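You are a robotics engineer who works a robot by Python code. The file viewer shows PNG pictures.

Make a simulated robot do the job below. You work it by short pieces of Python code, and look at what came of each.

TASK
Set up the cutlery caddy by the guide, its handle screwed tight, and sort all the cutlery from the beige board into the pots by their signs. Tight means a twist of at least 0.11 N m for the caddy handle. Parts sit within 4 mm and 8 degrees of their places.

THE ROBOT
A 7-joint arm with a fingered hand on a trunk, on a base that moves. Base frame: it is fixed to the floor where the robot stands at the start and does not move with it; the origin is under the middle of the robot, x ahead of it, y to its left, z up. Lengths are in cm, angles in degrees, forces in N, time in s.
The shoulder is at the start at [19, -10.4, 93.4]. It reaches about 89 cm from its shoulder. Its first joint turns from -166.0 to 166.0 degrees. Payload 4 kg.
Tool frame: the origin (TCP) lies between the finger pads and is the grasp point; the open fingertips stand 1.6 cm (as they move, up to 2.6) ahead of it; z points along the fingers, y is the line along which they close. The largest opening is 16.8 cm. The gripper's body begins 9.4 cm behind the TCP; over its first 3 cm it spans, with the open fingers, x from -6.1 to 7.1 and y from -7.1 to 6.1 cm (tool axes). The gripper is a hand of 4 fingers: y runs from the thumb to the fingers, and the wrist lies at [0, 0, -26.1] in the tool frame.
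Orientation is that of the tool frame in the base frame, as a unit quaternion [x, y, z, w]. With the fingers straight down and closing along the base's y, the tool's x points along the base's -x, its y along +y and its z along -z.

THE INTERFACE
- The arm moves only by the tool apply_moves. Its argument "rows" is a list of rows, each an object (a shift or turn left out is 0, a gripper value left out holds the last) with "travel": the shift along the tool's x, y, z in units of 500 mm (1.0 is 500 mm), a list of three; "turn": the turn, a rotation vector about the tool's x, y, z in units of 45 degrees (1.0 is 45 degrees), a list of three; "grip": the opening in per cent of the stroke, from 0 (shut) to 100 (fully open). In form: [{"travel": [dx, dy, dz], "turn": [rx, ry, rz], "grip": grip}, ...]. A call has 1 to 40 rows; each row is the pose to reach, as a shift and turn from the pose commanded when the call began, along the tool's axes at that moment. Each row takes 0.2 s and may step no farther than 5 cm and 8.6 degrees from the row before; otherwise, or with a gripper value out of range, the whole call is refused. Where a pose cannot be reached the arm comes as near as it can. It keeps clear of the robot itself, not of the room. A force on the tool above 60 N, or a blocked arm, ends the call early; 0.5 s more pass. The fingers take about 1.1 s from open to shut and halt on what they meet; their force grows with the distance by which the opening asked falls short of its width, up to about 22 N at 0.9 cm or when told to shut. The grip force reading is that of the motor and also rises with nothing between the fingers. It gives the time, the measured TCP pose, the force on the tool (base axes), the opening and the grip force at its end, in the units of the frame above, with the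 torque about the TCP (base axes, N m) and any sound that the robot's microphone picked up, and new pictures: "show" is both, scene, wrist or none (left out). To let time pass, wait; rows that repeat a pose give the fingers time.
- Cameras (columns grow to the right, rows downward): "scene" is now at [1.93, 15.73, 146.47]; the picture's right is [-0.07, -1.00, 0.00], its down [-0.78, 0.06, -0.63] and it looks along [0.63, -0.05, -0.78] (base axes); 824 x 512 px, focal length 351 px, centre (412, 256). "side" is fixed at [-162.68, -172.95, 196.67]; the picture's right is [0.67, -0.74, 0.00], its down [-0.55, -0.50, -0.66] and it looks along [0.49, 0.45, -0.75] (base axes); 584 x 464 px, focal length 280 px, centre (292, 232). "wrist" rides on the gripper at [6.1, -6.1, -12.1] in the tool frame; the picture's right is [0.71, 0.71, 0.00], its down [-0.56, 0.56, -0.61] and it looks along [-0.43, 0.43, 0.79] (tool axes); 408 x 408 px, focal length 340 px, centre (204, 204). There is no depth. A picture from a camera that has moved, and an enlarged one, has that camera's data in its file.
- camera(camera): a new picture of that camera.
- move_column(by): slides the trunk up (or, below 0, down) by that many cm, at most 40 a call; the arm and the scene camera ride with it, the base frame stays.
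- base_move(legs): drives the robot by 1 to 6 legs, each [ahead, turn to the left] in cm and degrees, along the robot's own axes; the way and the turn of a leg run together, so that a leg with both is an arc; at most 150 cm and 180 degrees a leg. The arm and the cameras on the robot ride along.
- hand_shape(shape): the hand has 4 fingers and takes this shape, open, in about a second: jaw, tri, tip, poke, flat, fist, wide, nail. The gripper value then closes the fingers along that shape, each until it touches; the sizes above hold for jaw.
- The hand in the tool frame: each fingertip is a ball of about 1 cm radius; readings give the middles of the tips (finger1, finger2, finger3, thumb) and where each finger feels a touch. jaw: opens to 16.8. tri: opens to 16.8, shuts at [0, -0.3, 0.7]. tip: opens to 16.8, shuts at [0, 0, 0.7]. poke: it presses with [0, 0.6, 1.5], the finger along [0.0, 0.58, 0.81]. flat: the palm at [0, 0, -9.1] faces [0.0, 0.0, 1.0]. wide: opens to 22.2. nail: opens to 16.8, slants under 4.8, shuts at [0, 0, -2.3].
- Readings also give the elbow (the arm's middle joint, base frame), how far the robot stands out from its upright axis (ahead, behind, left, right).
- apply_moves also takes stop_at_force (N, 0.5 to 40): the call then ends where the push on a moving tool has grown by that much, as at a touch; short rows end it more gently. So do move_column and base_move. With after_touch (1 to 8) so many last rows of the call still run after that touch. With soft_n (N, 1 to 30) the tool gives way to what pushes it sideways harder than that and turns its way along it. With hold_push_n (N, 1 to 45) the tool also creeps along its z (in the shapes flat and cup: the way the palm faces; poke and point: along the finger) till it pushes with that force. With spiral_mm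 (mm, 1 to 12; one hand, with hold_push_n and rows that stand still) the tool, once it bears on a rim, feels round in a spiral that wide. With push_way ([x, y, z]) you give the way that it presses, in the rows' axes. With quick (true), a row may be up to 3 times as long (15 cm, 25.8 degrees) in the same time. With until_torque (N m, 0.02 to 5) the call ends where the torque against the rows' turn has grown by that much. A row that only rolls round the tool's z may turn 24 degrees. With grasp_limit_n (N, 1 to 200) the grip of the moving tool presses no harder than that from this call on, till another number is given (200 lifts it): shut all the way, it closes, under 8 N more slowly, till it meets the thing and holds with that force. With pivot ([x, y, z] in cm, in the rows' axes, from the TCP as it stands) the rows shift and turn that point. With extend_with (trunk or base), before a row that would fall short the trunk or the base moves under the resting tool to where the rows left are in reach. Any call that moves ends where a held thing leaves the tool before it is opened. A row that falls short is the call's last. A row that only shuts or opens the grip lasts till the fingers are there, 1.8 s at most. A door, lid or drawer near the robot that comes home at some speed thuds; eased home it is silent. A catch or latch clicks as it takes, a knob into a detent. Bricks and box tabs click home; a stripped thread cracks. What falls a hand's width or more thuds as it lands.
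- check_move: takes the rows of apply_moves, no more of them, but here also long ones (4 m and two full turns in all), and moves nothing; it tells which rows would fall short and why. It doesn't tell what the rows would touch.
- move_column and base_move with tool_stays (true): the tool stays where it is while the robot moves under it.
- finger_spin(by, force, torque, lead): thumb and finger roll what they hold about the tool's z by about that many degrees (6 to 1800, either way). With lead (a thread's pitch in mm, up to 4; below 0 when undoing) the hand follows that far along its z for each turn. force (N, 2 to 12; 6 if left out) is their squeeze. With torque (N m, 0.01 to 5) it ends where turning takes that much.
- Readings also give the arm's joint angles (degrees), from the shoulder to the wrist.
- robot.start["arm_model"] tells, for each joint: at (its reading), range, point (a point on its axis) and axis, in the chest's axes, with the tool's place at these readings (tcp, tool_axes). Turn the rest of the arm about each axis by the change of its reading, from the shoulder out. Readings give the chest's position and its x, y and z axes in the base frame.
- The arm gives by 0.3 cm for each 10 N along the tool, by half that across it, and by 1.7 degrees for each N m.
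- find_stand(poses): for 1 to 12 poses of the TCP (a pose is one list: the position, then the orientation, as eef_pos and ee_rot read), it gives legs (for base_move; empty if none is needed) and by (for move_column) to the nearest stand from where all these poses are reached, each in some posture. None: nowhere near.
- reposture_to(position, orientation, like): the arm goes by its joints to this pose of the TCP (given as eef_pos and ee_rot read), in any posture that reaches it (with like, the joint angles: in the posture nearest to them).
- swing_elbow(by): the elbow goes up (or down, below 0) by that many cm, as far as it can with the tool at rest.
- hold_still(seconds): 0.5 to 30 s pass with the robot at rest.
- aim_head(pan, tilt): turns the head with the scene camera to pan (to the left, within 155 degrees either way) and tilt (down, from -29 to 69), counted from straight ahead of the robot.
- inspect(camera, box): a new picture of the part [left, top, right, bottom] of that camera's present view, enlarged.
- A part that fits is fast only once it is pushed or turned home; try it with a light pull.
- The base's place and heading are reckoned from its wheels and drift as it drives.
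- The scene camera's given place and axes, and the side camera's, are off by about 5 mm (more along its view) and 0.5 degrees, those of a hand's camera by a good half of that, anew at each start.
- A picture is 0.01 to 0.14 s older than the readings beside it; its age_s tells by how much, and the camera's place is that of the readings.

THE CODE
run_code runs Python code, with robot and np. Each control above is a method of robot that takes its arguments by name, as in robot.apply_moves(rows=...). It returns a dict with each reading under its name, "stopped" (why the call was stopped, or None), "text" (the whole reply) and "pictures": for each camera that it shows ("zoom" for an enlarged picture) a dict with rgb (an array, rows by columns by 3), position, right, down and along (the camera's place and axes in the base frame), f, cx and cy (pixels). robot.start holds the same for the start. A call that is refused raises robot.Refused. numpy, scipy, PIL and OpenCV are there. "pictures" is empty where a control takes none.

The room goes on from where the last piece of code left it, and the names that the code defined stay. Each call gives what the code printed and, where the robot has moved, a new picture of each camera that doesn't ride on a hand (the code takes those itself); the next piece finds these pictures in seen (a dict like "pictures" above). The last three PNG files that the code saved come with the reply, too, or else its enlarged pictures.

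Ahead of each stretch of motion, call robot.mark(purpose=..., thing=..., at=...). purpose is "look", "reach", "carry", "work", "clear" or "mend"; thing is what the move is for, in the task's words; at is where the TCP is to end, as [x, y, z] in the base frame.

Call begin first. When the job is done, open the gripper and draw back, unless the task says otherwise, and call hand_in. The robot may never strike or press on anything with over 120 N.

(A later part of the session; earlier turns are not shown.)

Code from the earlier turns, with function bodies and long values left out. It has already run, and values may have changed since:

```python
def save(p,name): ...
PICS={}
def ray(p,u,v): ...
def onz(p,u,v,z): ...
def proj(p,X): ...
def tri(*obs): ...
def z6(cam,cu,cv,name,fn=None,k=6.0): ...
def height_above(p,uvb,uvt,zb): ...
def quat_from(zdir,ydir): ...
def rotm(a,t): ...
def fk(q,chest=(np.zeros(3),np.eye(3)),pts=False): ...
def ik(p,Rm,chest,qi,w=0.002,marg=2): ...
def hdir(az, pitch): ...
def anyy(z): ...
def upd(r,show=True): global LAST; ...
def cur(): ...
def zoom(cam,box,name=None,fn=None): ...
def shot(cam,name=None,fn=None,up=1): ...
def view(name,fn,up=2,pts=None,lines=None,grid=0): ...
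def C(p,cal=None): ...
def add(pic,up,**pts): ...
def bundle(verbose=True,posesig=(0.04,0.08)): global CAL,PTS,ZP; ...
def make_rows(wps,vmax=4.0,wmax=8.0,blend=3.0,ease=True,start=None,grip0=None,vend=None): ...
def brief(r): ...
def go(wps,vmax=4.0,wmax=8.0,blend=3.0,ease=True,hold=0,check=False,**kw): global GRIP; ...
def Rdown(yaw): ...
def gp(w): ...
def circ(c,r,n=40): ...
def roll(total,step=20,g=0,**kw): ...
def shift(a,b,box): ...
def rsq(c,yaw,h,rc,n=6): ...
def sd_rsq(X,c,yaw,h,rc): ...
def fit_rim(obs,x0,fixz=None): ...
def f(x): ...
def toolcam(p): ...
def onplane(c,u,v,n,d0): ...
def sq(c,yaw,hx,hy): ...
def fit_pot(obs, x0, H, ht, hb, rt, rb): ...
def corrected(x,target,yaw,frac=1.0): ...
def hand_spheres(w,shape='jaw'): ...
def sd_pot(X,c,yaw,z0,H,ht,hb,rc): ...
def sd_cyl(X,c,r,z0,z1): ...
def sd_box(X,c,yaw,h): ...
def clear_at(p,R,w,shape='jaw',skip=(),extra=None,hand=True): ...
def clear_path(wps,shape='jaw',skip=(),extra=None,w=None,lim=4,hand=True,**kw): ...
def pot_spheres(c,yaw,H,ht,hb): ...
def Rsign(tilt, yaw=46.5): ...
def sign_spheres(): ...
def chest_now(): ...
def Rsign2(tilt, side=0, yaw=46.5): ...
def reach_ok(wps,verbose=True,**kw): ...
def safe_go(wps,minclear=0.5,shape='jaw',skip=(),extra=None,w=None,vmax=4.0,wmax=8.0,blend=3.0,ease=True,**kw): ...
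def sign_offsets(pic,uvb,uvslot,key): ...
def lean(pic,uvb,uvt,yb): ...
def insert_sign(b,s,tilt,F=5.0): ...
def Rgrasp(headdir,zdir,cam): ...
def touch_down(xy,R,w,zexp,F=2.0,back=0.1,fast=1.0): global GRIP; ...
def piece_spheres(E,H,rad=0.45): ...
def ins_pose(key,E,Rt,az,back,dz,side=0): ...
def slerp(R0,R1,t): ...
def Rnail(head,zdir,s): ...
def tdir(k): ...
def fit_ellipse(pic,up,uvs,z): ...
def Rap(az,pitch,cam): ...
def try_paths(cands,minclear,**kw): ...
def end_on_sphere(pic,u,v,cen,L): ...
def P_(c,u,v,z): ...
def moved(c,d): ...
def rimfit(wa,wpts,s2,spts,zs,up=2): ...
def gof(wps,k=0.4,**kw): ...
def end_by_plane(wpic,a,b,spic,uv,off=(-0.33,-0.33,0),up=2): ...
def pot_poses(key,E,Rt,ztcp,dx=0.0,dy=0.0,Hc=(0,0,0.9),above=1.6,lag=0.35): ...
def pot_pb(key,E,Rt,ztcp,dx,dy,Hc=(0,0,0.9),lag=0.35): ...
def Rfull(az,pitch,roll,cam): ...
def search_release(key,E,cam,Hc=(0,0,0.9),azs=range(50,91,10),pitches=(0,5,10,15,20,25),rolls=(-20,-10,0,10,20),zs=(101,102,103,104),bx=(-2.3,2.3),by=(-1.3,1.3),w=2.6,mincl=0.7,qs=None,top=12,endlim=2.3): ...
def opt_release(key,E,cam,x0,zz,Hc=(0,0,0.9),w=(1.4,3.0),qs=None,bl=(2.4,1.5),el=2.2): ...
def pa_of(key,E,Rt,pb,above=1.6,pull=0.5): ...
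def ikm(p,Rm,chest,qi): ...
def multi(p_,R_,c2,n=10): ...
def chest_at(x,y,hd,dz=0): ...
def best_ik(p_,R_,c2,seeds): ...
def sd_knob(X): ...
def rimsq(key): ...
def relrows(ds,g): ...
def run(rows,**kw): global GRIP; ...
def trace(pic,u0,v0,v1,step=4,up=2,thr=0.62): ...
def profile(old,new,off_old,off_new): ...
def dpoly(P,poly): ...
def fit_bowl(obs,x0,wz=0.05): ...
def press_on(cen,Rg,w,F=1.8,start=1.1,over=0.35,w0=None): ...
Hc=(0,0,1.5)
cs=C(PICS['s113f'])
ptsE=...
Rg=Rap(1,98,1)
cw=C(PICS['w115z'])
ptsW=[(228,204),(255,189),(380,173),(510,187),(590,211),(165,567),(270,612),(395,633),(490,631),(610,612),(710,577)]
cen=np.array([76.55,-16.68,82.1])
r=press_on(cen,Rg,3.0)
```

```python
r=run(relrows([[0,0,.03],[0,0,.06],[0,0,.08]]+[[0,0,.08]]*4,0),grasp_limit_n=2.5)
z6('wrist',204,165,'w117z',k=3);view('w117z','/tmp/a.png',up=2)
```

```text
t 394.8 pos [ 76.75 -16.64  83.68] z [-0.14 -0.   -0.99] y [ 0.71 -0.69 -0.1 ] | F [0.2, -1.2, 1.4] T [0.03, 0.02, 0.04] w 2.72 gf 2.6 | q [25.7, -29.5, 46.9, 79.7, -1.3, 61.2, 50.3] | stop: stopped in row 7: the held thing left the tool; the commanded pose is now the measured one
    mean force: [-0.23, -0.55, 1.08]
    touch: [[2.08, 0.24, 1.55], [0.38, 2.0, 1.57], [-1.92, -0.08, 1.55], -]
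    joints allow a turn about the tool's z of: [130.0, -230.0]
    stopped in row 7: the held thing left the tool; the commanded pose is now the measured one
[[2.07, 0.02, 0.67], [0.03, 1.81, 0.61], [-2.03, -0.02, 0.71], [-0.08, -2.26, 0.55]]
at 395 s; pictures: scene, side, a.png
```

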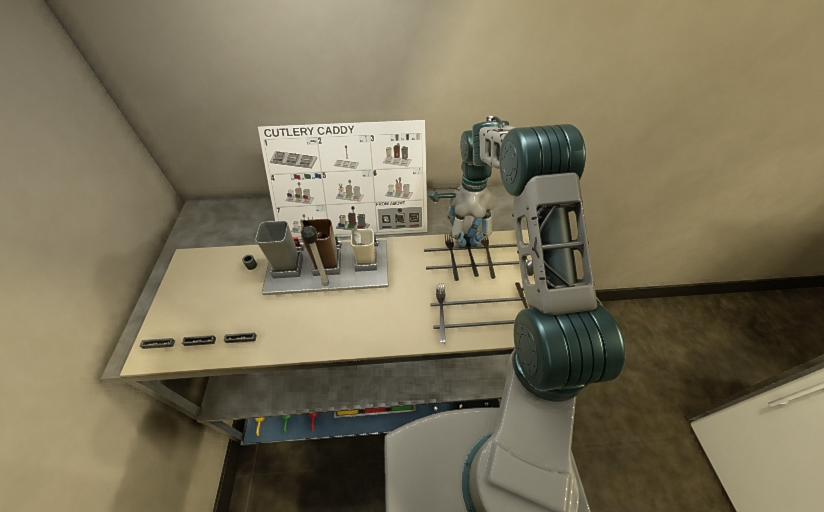

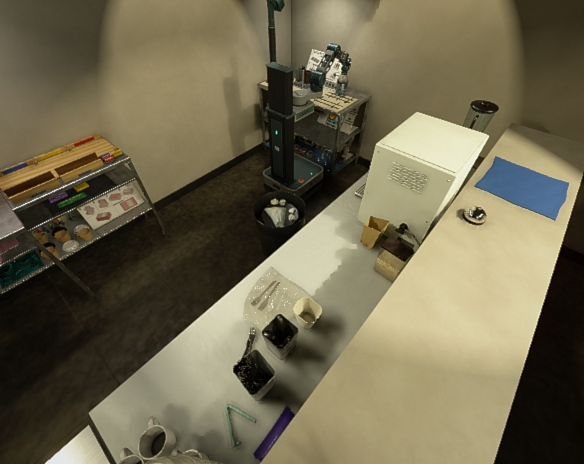

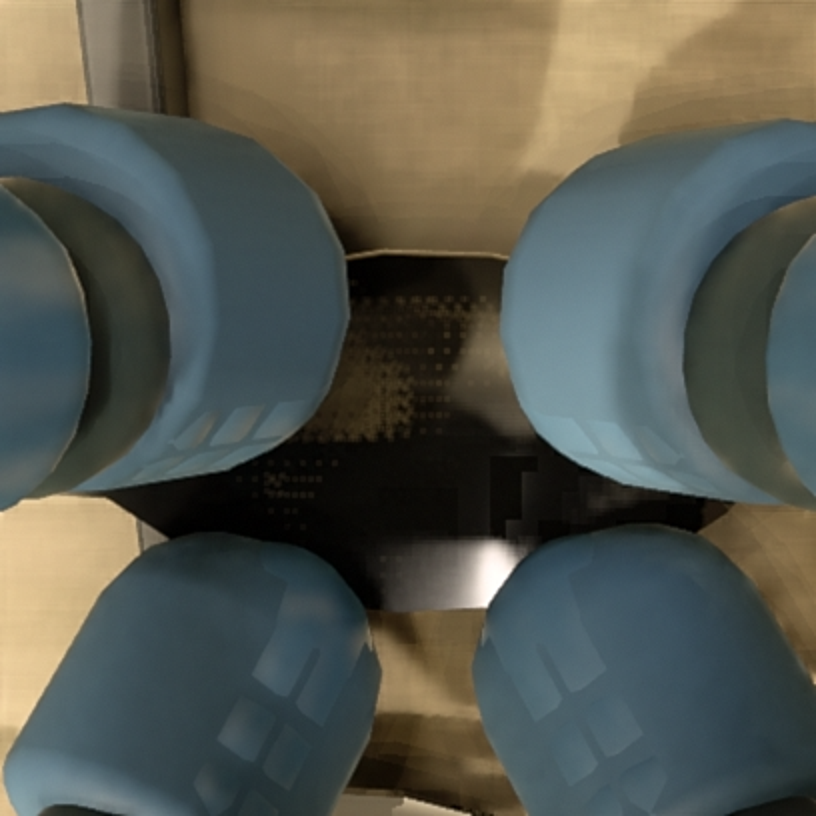

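```python
r=run(relrows([[0,0,0]]*3,0),grasp_limit_n=3.5)
z6('wrist',204,165,'w118z',k=3);view('w118z','/tmp/a.png',up=2)
```

```text
t 397.9 pos [ 76.76 -16.65  83.7 ] z [-0.14 -0.   -0.99] y [ 0.71 -0.69 -0.1 ] | F [0.1, -0.7, 0.8] T [-0.01, -0.01, 0.01] w 2.54 gf 3.5 | q [25.7, -29.6, 46.9, 79.8, -1.3, 61.1, 50.3] | stop: None
    mean force: [-0.55, -0.46, 0.17]
    touch: [[2.1, 0.18, 1.67], [0.38, 1.93, 1.61], [-2.05, -0.26, 1.56], -]
    joints allow a turn about the tool's z of: [130.0, -230.0]
[[2.07, 0.02, 0.67], [0.03, 1.81, 0.61], [-1.8, 0.0, 0.68], [-0.01, -2.17, 0.58]]
at 398 s; pictures: scene, side, a.png
```

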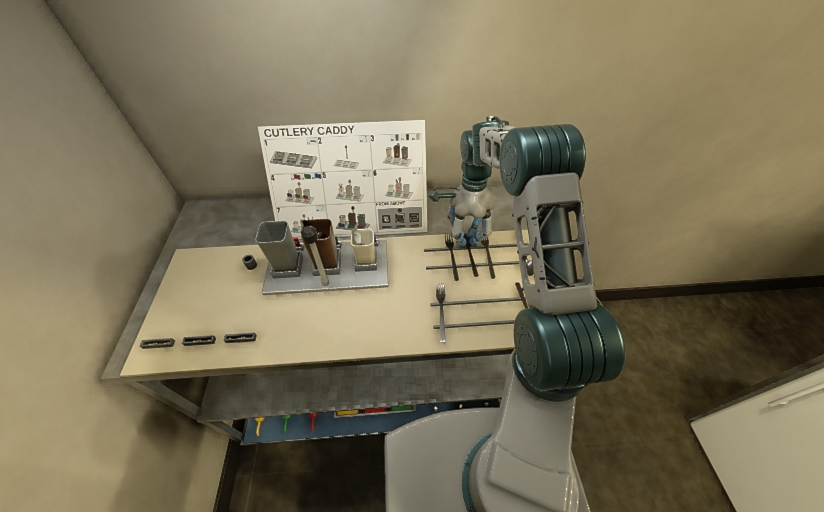

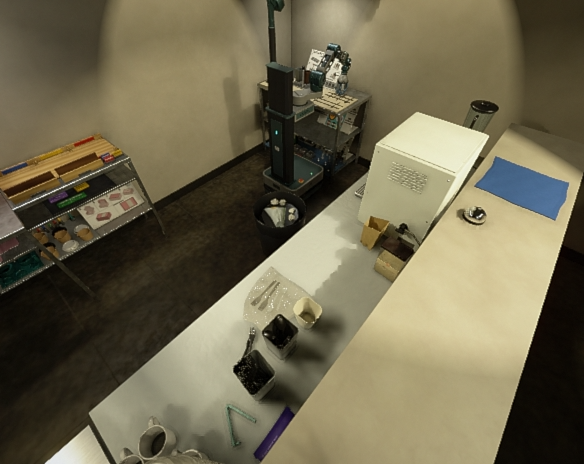

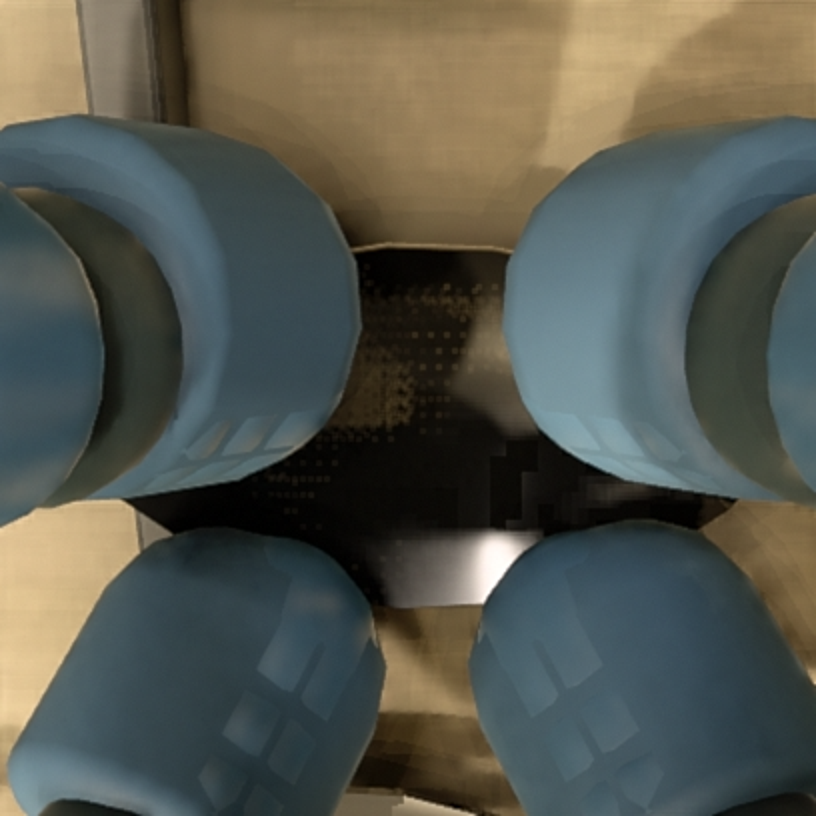

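```python
r=run(relrows([[0,0.02,-0.07],[0,0.04,-0.14],[0,0.05,-0.2],[0,0.05,-0.22],[0,0.05,-0.22]],0),grasp_limit_n=3.5,stop_at_force=4)
z6('wrist',204,165,'w119z',k=3);view('w119z','/tmp/a.png',up=2)
z6('scene',470,255,'s119z',k=6);view('s119z','/tmp/c.png',up=2)
```

```text
t 401.7 pos [ 76.77 -16.65  83.69] z [-0.14 -0.   -0.99] y [ 0.71 -0.69 -0.1 ] | F [0.2, -0.6, 0.8] T [0.03, 0.05, -0.02] w 2.57 gf 4.1 | q [25.7, -29.5, 46.9, 79.7, -1.3, 61.2, 50.3] | stop: stopped in row 4: the force on the tool changed by as much as was asked; the commanded pose now lies on the row's line, as far along as the tool got
    touch: [[2.13, 0.23, 1.5], [0.36, 1.93, 1.6], [-2.0, -0.17, 1.57], -]
    joints allow a turn about the tool's z of: [130.0, -230.0]
    stopped in row 4: the force on the tool changed by as much as was asked; the commanded pose now lies on the row's line, as far along as the tool got
[[2.07, 0.02, 0.67], [0.03, 1.81, 0.61], [-1.8, 0.0, 0.68], [-0.01, -2.17, 0.58]]
at 403 s; pictures: scene, side, a.png, c.png
```

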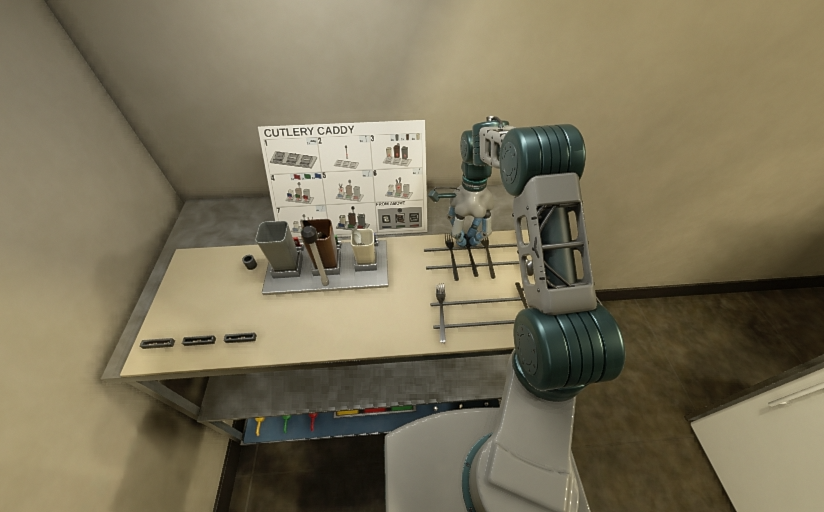

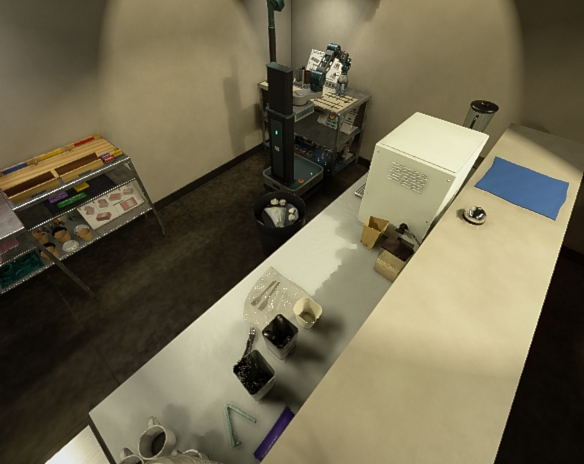

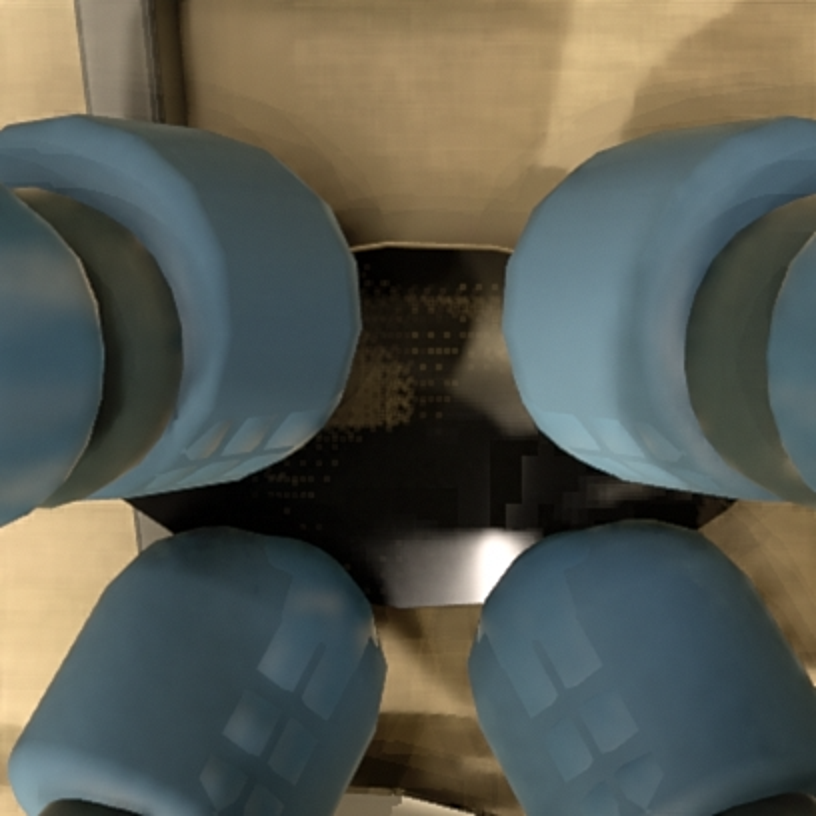

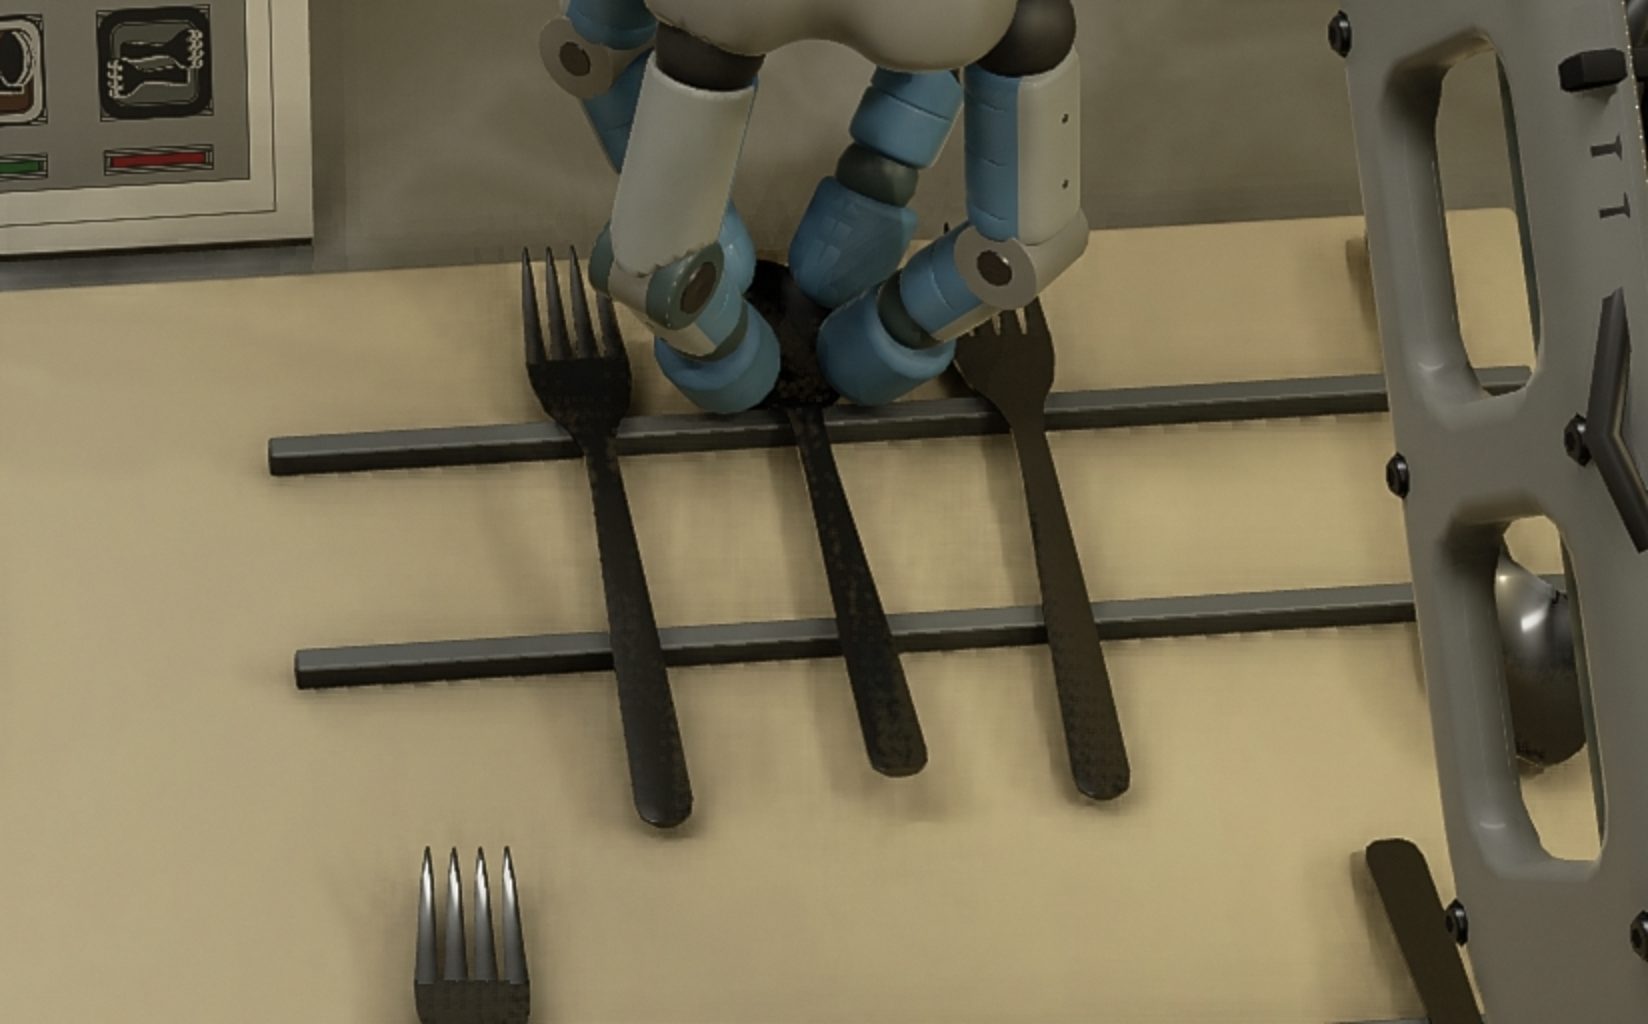

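```python
r=run(relrows([[0,0,0],[0,0,0],[0,0,0.05],[0,0,0.15],[0,0,0.3]],0),grasp_limit_n=5.5)
z6('wrist',204,165,'w120z',k=3);view('w120z','/tmp/a.png',up=2)
```

```text
t 406.1 pos [ 76.69 -16.56  83.9 ] z [-0.14 -0.   -0.99] y [ 0.71 -0.69 -0.1 ] | F [0.6, 0.3, -0.7] T [0.0, -0.01, 0.0] w 2.6 gf 5.4 | q [25.6, -29.5, 46.6, 79.9, -1.3, 61.3, 50.4] | stop: None
    touch: [[2.13, 0.19, 1.48], [0.4, 1.95, 1.65], [-1.98, -0.2, 1.66], [-0.61, -2.23, 1.48]]
    joints allow a turn about the tool's z of: [130.0, -230.0]
[[2.07, 0.02, 0.67], [0.03, 1.81, 0.61], [-1.8, 0.0, 0.68], [-0.04, -2.11, 0.49]]
at 406 s; pictures: scene, side, a.png
```

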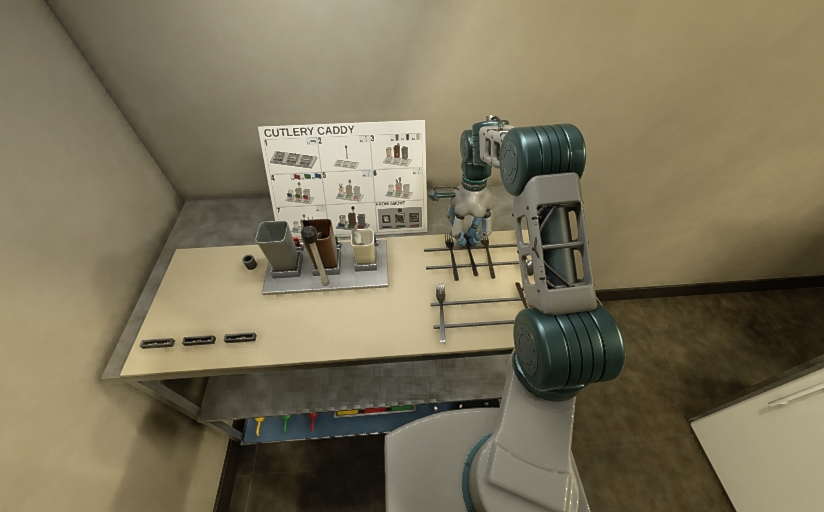

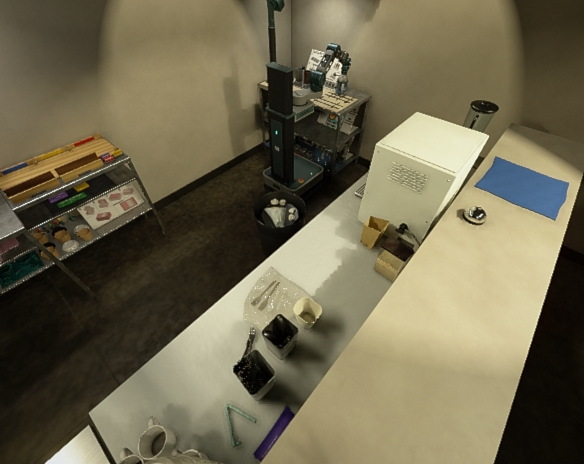

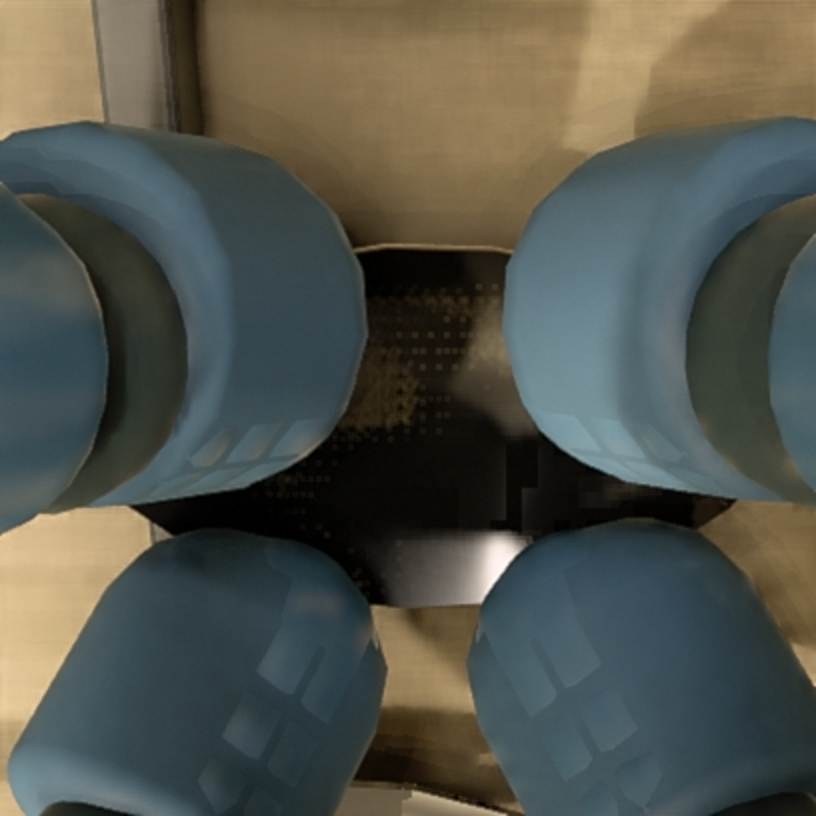

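```python
robot.mark(purpose='carry',thing='spoon',at=[70.1,20.6,101.8])
r=run(relrows([[0,0,0.3],[0,0,0.7],[0,0,1.3],[0,0,2.0],[0,0,2.5]],0))
z6('scene',470,250,'s121z',k=6);view('s121z','/tmp/c.png',up=2)
```

```text
t 407.3 pos [ 76.71 -16.56  86.45] z [-0.13 -0.   -0.99] y [ 0.71 -0.69 -0.1 ] | F [0.0, 0.4, -0.2] T [0.0, -0.02, -0.02] w 2.6 gf 6.4 | q [25.4, -29.1, 43.6, 79.7, -1.5, 64.4, 50.4] | stop: None
    touch: [[2.11, 0.22, 1.52], [0.48, 1.96, 1.6], [-2.0, -0.23, 1.54], [-0.58, -2.2, 1.52]]
    joints allow a turn about the tool's z of: [130.0, -230.0]
[[2.07, 0.02, 0.67], [0.03, 1.81, 0.61], [-1.8, 0.0, 0.68], [-0.04, -2.11, 0.49]]
at 407 s; pictures: scene, side, c.png
```

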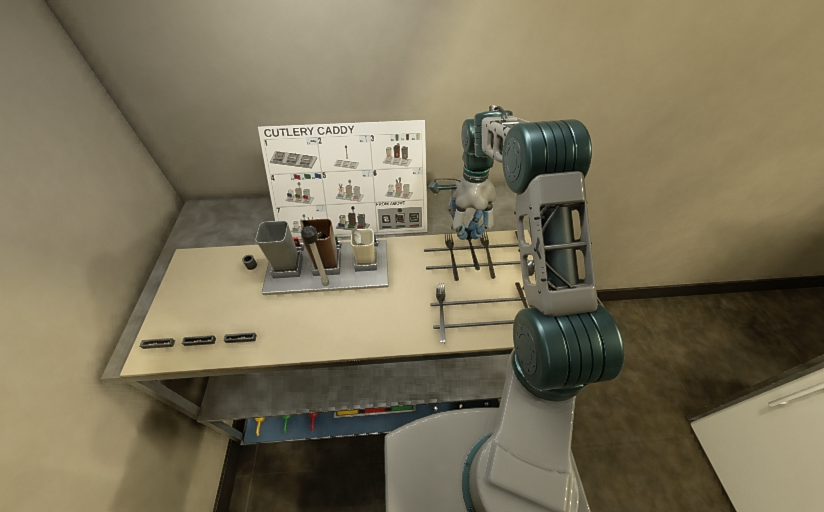

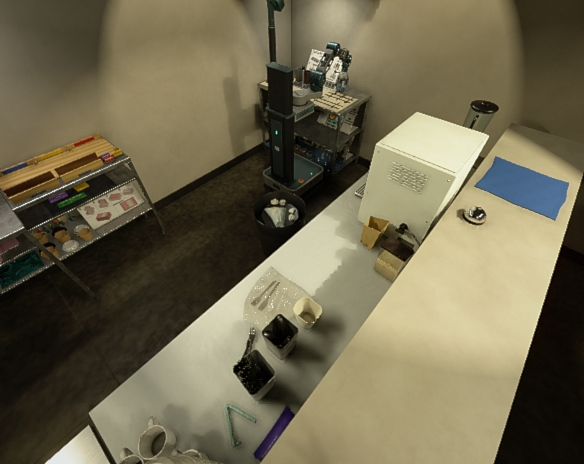

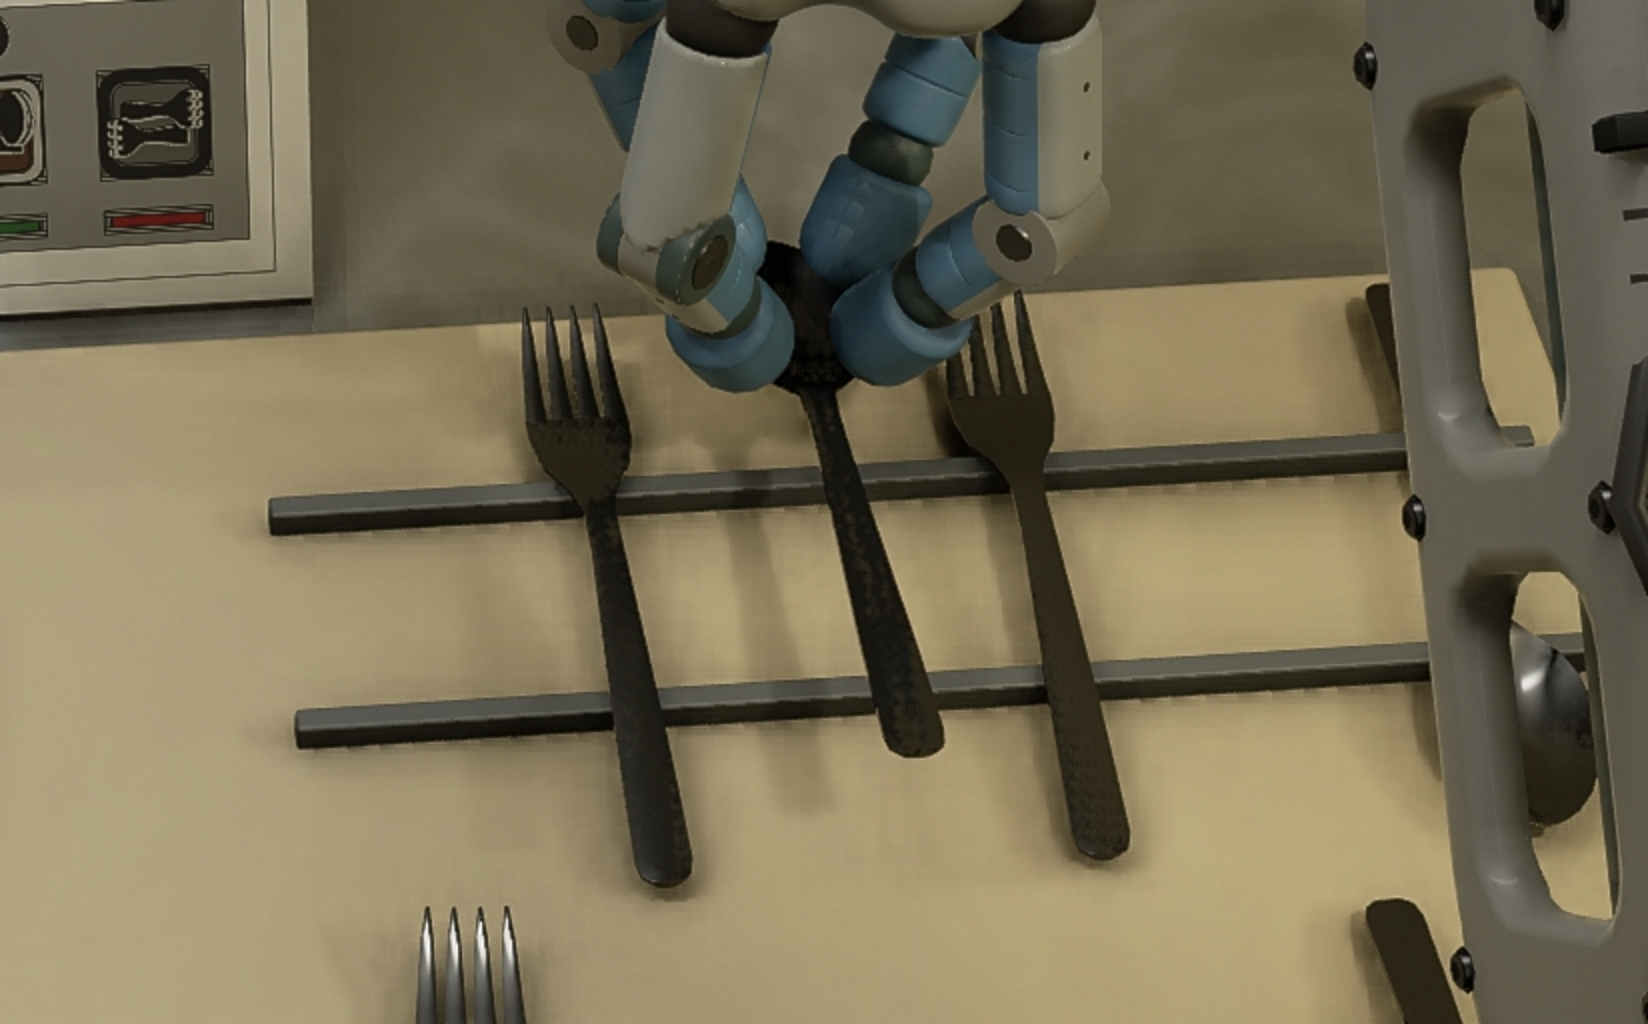

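```python
p,R=cur()
sol,D=end_on_sphere('s121z',916/2,757/2,p+R.apply([0,0,1.55]),13.0)
E=R.inv().apply(sol[0]-p);print(E.round(2))
Rt=Rap(90,12,1)
pa,pb=pot_poses('M',E,Rt,101.6,dx=0.7,dy=-0.7,Hc=Hc,above=2.6)
ex=piece_spheres(E,np.array(Hc,float));g=0
wps=[(p+[-0.3,0.3,2.5],R,g,1.5),(np.array([72,-9,96.]),Rap(35,75,1),g,3.0),(np.array([70,4,107.]),Rap(75,38,1),g,3.0),(pa+[0,-4,0.8],Rap(88,16,1),g,2.2),(pa,Rt,g,1.2)]
r=safe_go(wps,minclear=-0.3,extra=ex,w=2.5,wmax=6.5)
z6('scene',322,205,'s122z',k=4);p,R=cur()
view('s122z','/tmp/a.png',up=2,pts=[p+R.apply(E),p+R.apply(Hc)])
```

```text
[-9.23 -9.12  2.32]
tilt 8.4 end at release [ 0.7 -1.4 88.4] pa [ 70.4  20.5 111.6] pb [ 70.4  19.8 101.6]
27 rows; clearances: {'table': (3.0, 0), 'guide': (3.5, 0), 'brown': (2.5, 26), 'tea': (3.8, 20), 'spoons': (0.1, 26)}
t 413.2 pos [ 70.46  20.49 111.4 ] z [-0.    0.98 -0.2 ] y [0.71 0.14 0.69] | F [0.8, -0.9, 0.3] T [0.0, 0.02, 0.02] w 2.61 gf 5.5 | q [30.4, -43.9, 38.1, 85.6, -71.3, 1.9, 13.0] | stop: None
    touch: [[2.07, 0.32, 1.46], [0.51, 1.86, 1.61], [-2.02, -0.29, 1.58], [-0.6, -2.19, 1.49]]
    joints allow a turn about the tool's z of: [160.0, -220.0]
at 413 s; pictures: scene, side, a.png
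```

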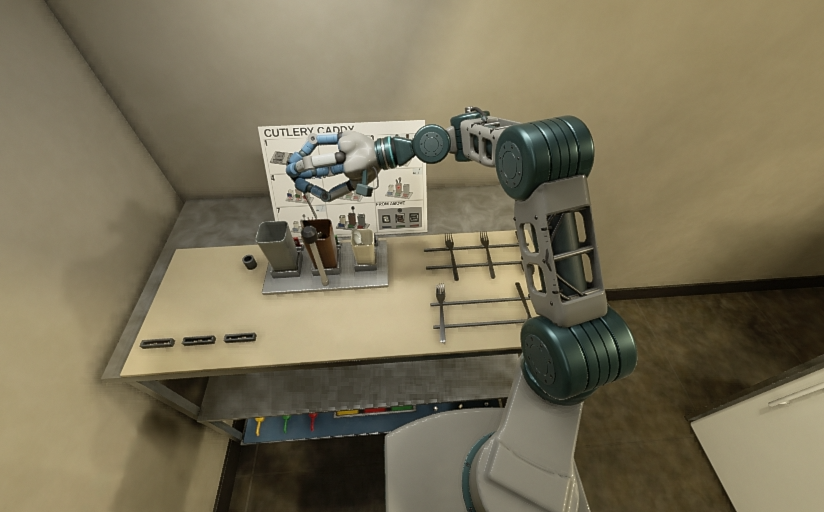

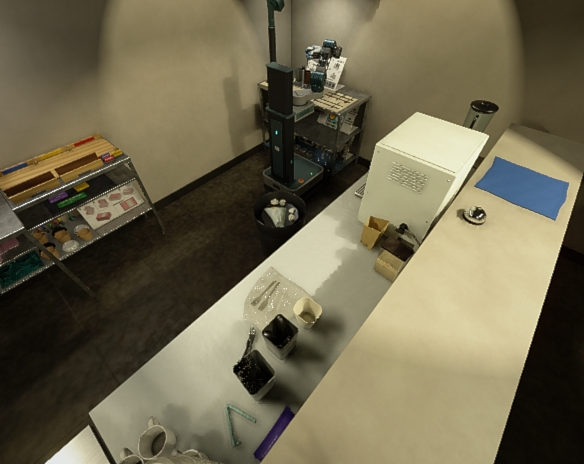

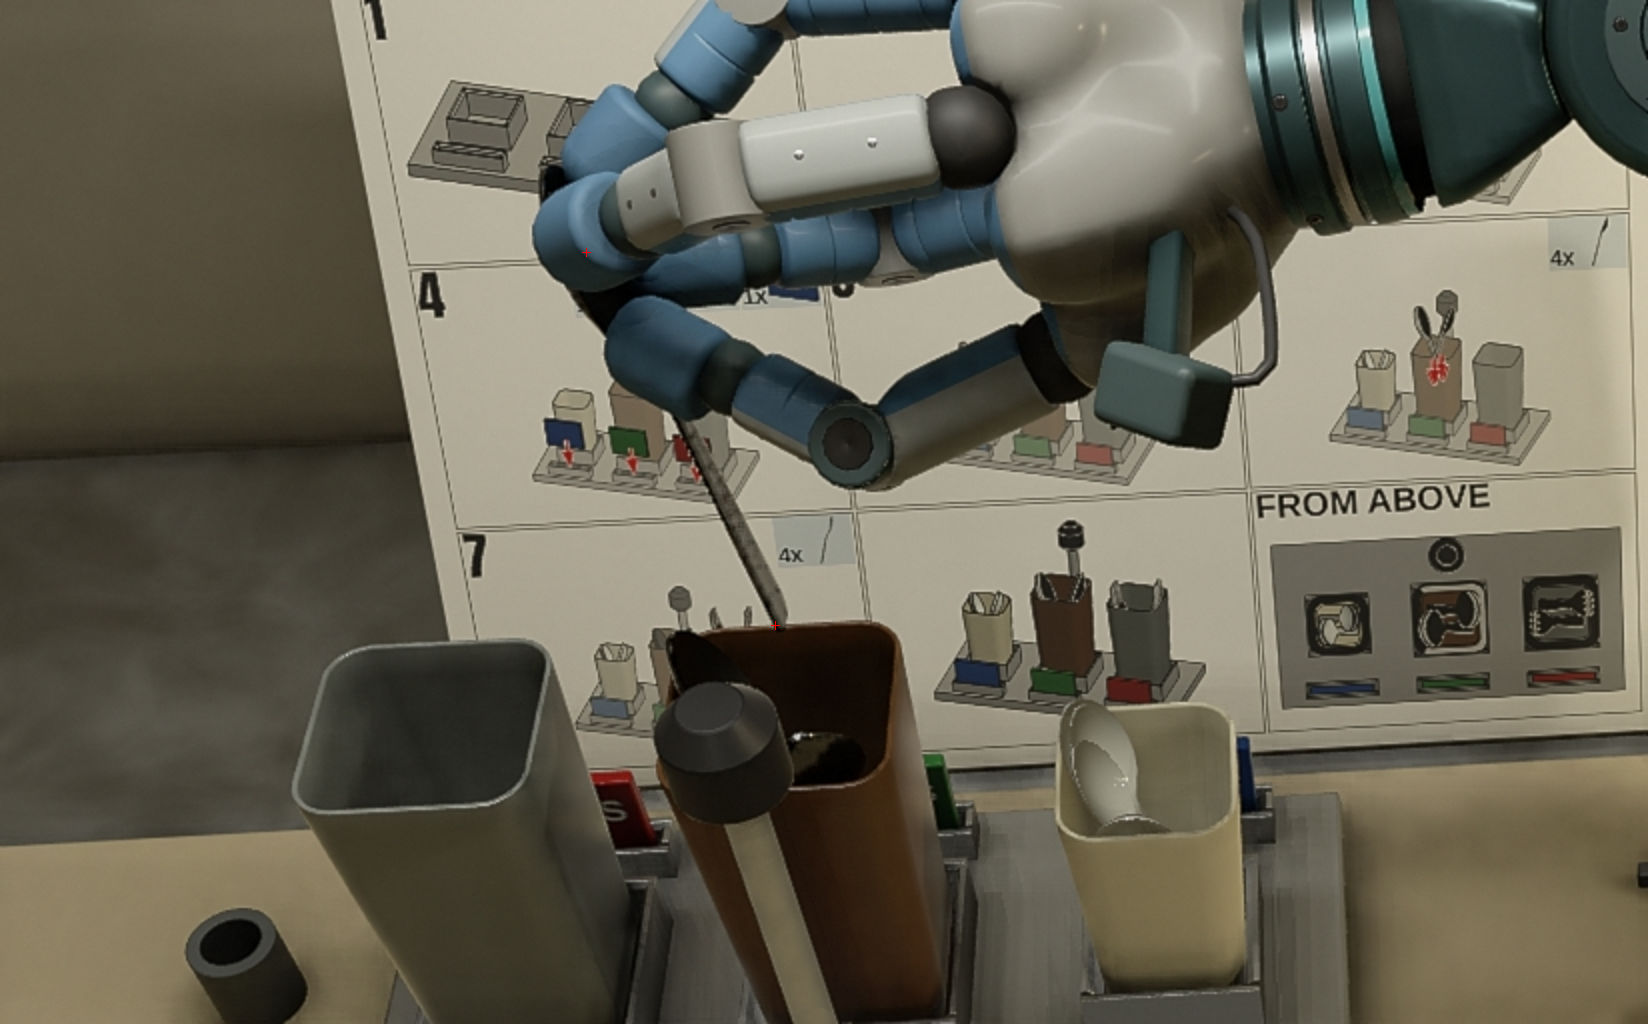

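```python
r=go([(pb+[0,0.15,0],Rt,0,1.2)],stop_at_force=2.5)
if r['stopped'] is None:
    robot.mark(purpose='clear',thing='spoon',at=(pb+[0.1,-0.3,0.8]).tolist())
    rows=relrows([[0,0,0.1],[0.05,-0.15,0.35],[0.1,-0.35,0.6],[0.1,-0.45,0.8]],gp(4.7))
    r=run(rows)
z6('scene',322,225,'s123z',k=5);view('s123z','/tmp/a.png',up=2)
shot('wrist','w123','/tmp/c.png',up=2)
```

```text
t 417.6 pos [ 70.47  20.05 101.75] z [-0.    0.98 -0.21] y [0.71 0.15 0.69] | F [0.2, -0.4, -0.2] T [-0.03, -0.01, -0.05] w 2.61 gf 5.1 | q [31.8, -45.1, 49.9, 88.8, -71.1, -2.5, -1.8] | stop: None
    touch: [[2.04, 0.28, 1.53], [0.5, 1.88, 1.6], [-1.87, -0.3, 1.63], [-0.63, -2.23, 1.45]]
    joints allow a turn about the tool's z of: [180.0, -210.0]
t 418.7 pos [ 70.55  19.47 102.49] z [ 0.    0.98 -0.21] y [0.71 0.15 0.69] | F [-0.5, 0.8, -0.2] T [0.02, 0.0, 0.0] w 4.84 gf 0.1 | q [32.1, -44.8, 48.7, 88.9, -71.5, -1.7, -1.0] | stop: None
    joints allow a turn about the tool's z of: [180.0, -210.0]
[[3.31, -0.07, 0.61], [0.06, 3.35, 0.63], [-3.22, -0.05, 0.72], [-0.01, -3.34, 0.62]]
at 419 s; pictures: scene, side, a.png, c.png
```

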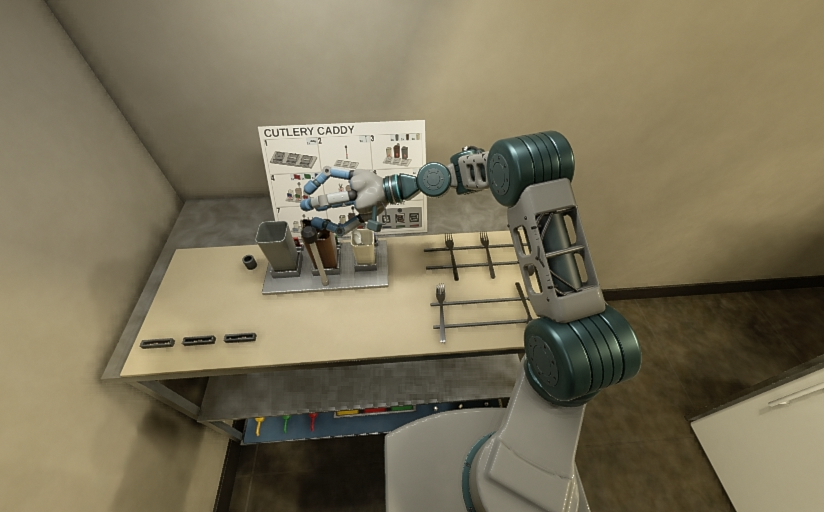

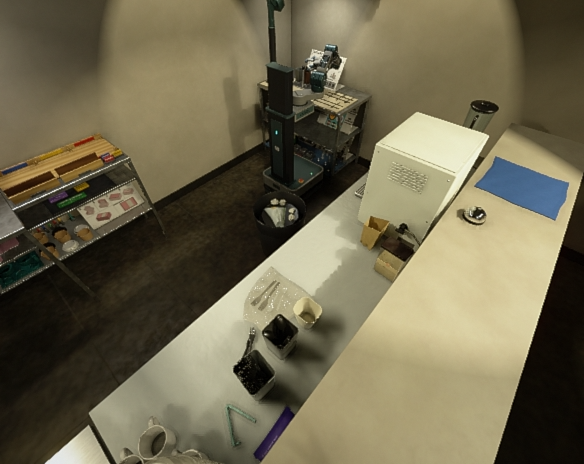

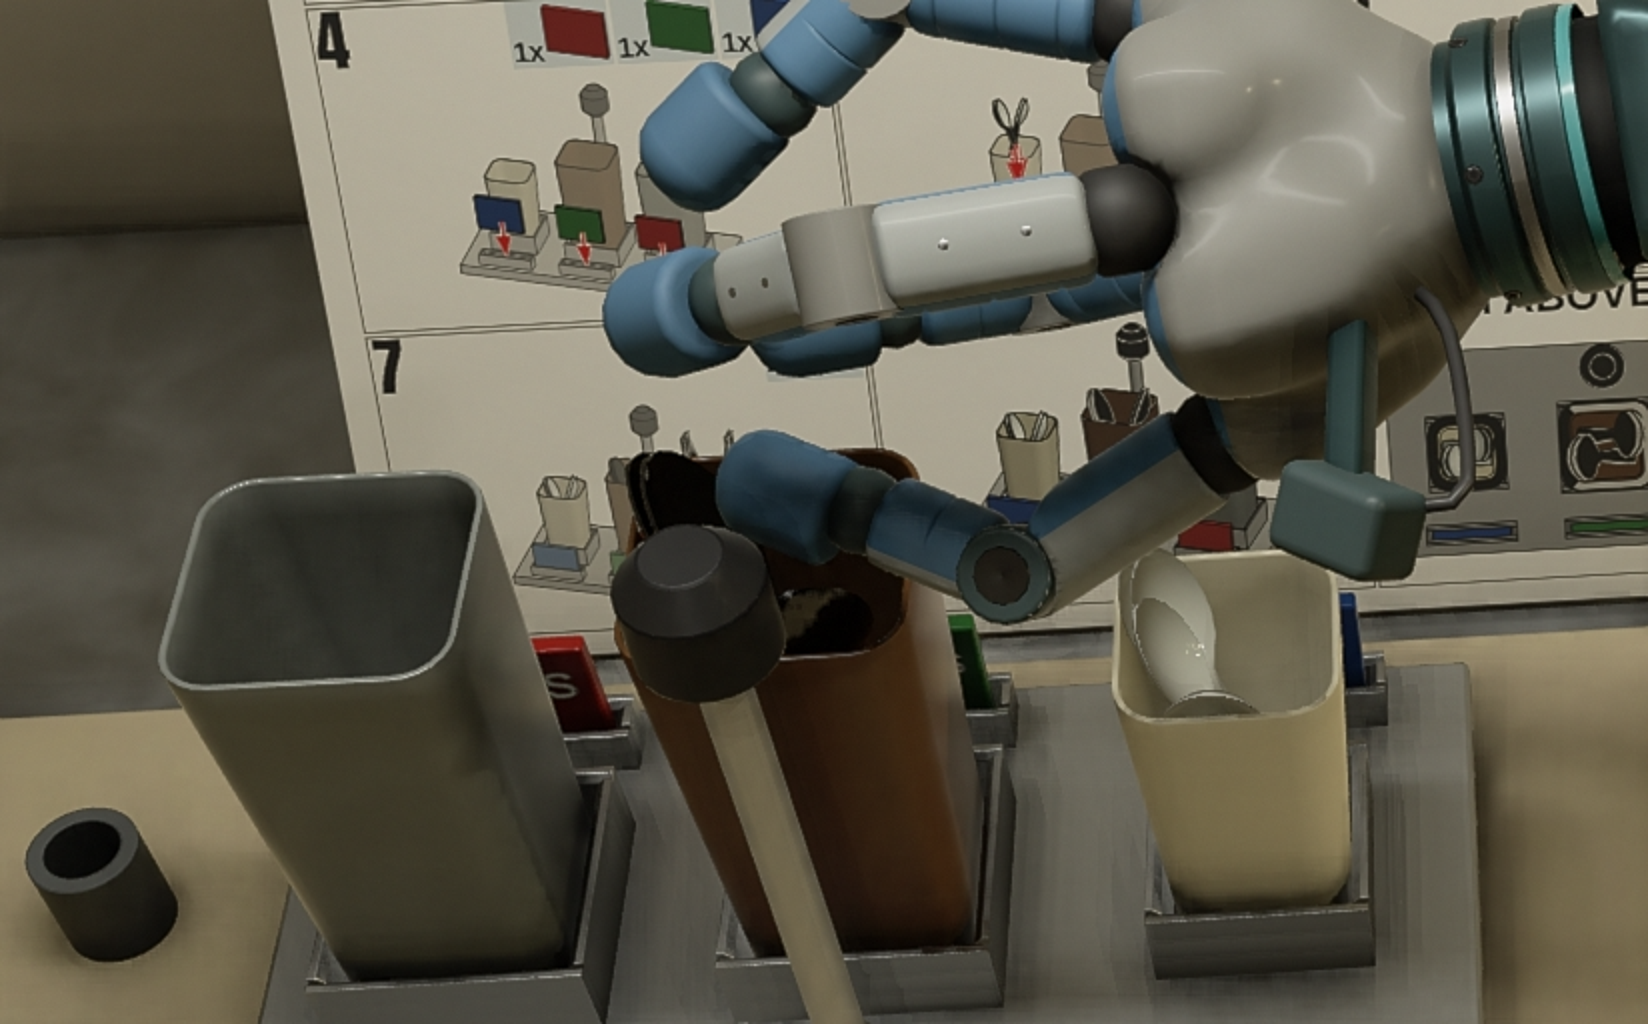

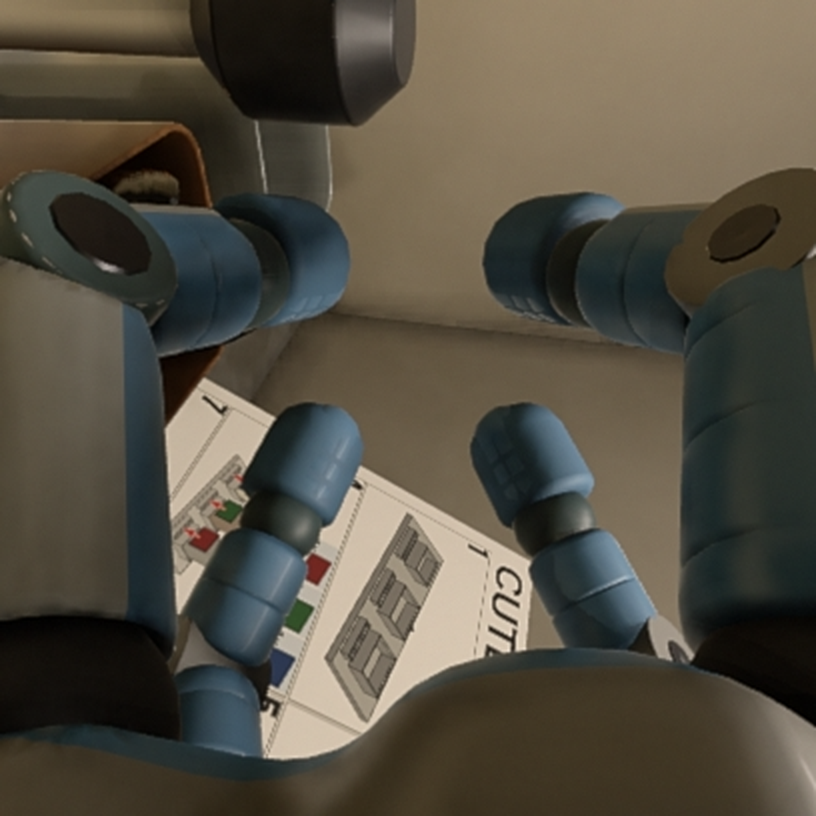

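```python
p,R=cur();ch=chest_now()
cen=np.array([66.25,-30.7,82.1])
for cam in(1,0):
    Rg=Rap(178,98,cam);zd=Rg.apply([0,0,1]);ph=cen-(1.55+2.6)*zd
    q,er=ik(ph,Rg,ch,np.array([20,-40,30,100,0,50,-127 if cam else 50],float),marg=2);print(cam,q.round(),er)
Rg=Rap(178,98,1);zd=Rg.apply([0,0,1]);ph=cen-(1.55+2.6)*zd
wps=[(p+[0.2,-2.5,2.5],Rap(91,15,1),gp(4.0),2.0),(np.array([68,0,103.]),Rap(115,48,1),gp(3.0)),(ph+[0,4,6],Rap(168,90,1),gp(3.0)),(ph,Rg,gp(3.0),2.0)]
print(reach_ok(wps),clear_path(wps))
view('s93f','/tmp/a.png',up=2)
```

```text
1 [  47.  -37.   18.  124.   -1.   30. -141.] 0.0006713748741282246
0 [ 56. -49.  21. 119.  -0.  32. -48.] 0.0011075196482882134
CHECK: would fall short: row 6, 7, 8, 9, 10, 11, 12, 13, 14 (row 6: joint 5 at its end (1 is at the shoulder); short by 1.4 cm and 3.0 degrees; another posture of the arm reaches the last pose; with extend_with the robot looks for a place from which the rows are in reach)
20 rows; clearances: {'table': (3.0, 19), 'rod': (2.8, 0), 'knob': (1.7, 0), 'brown': (2.9, 0), 'spoons': (0.7, 0)}
False 0.7
at 419 s; pictures: scene, side, a.png
```

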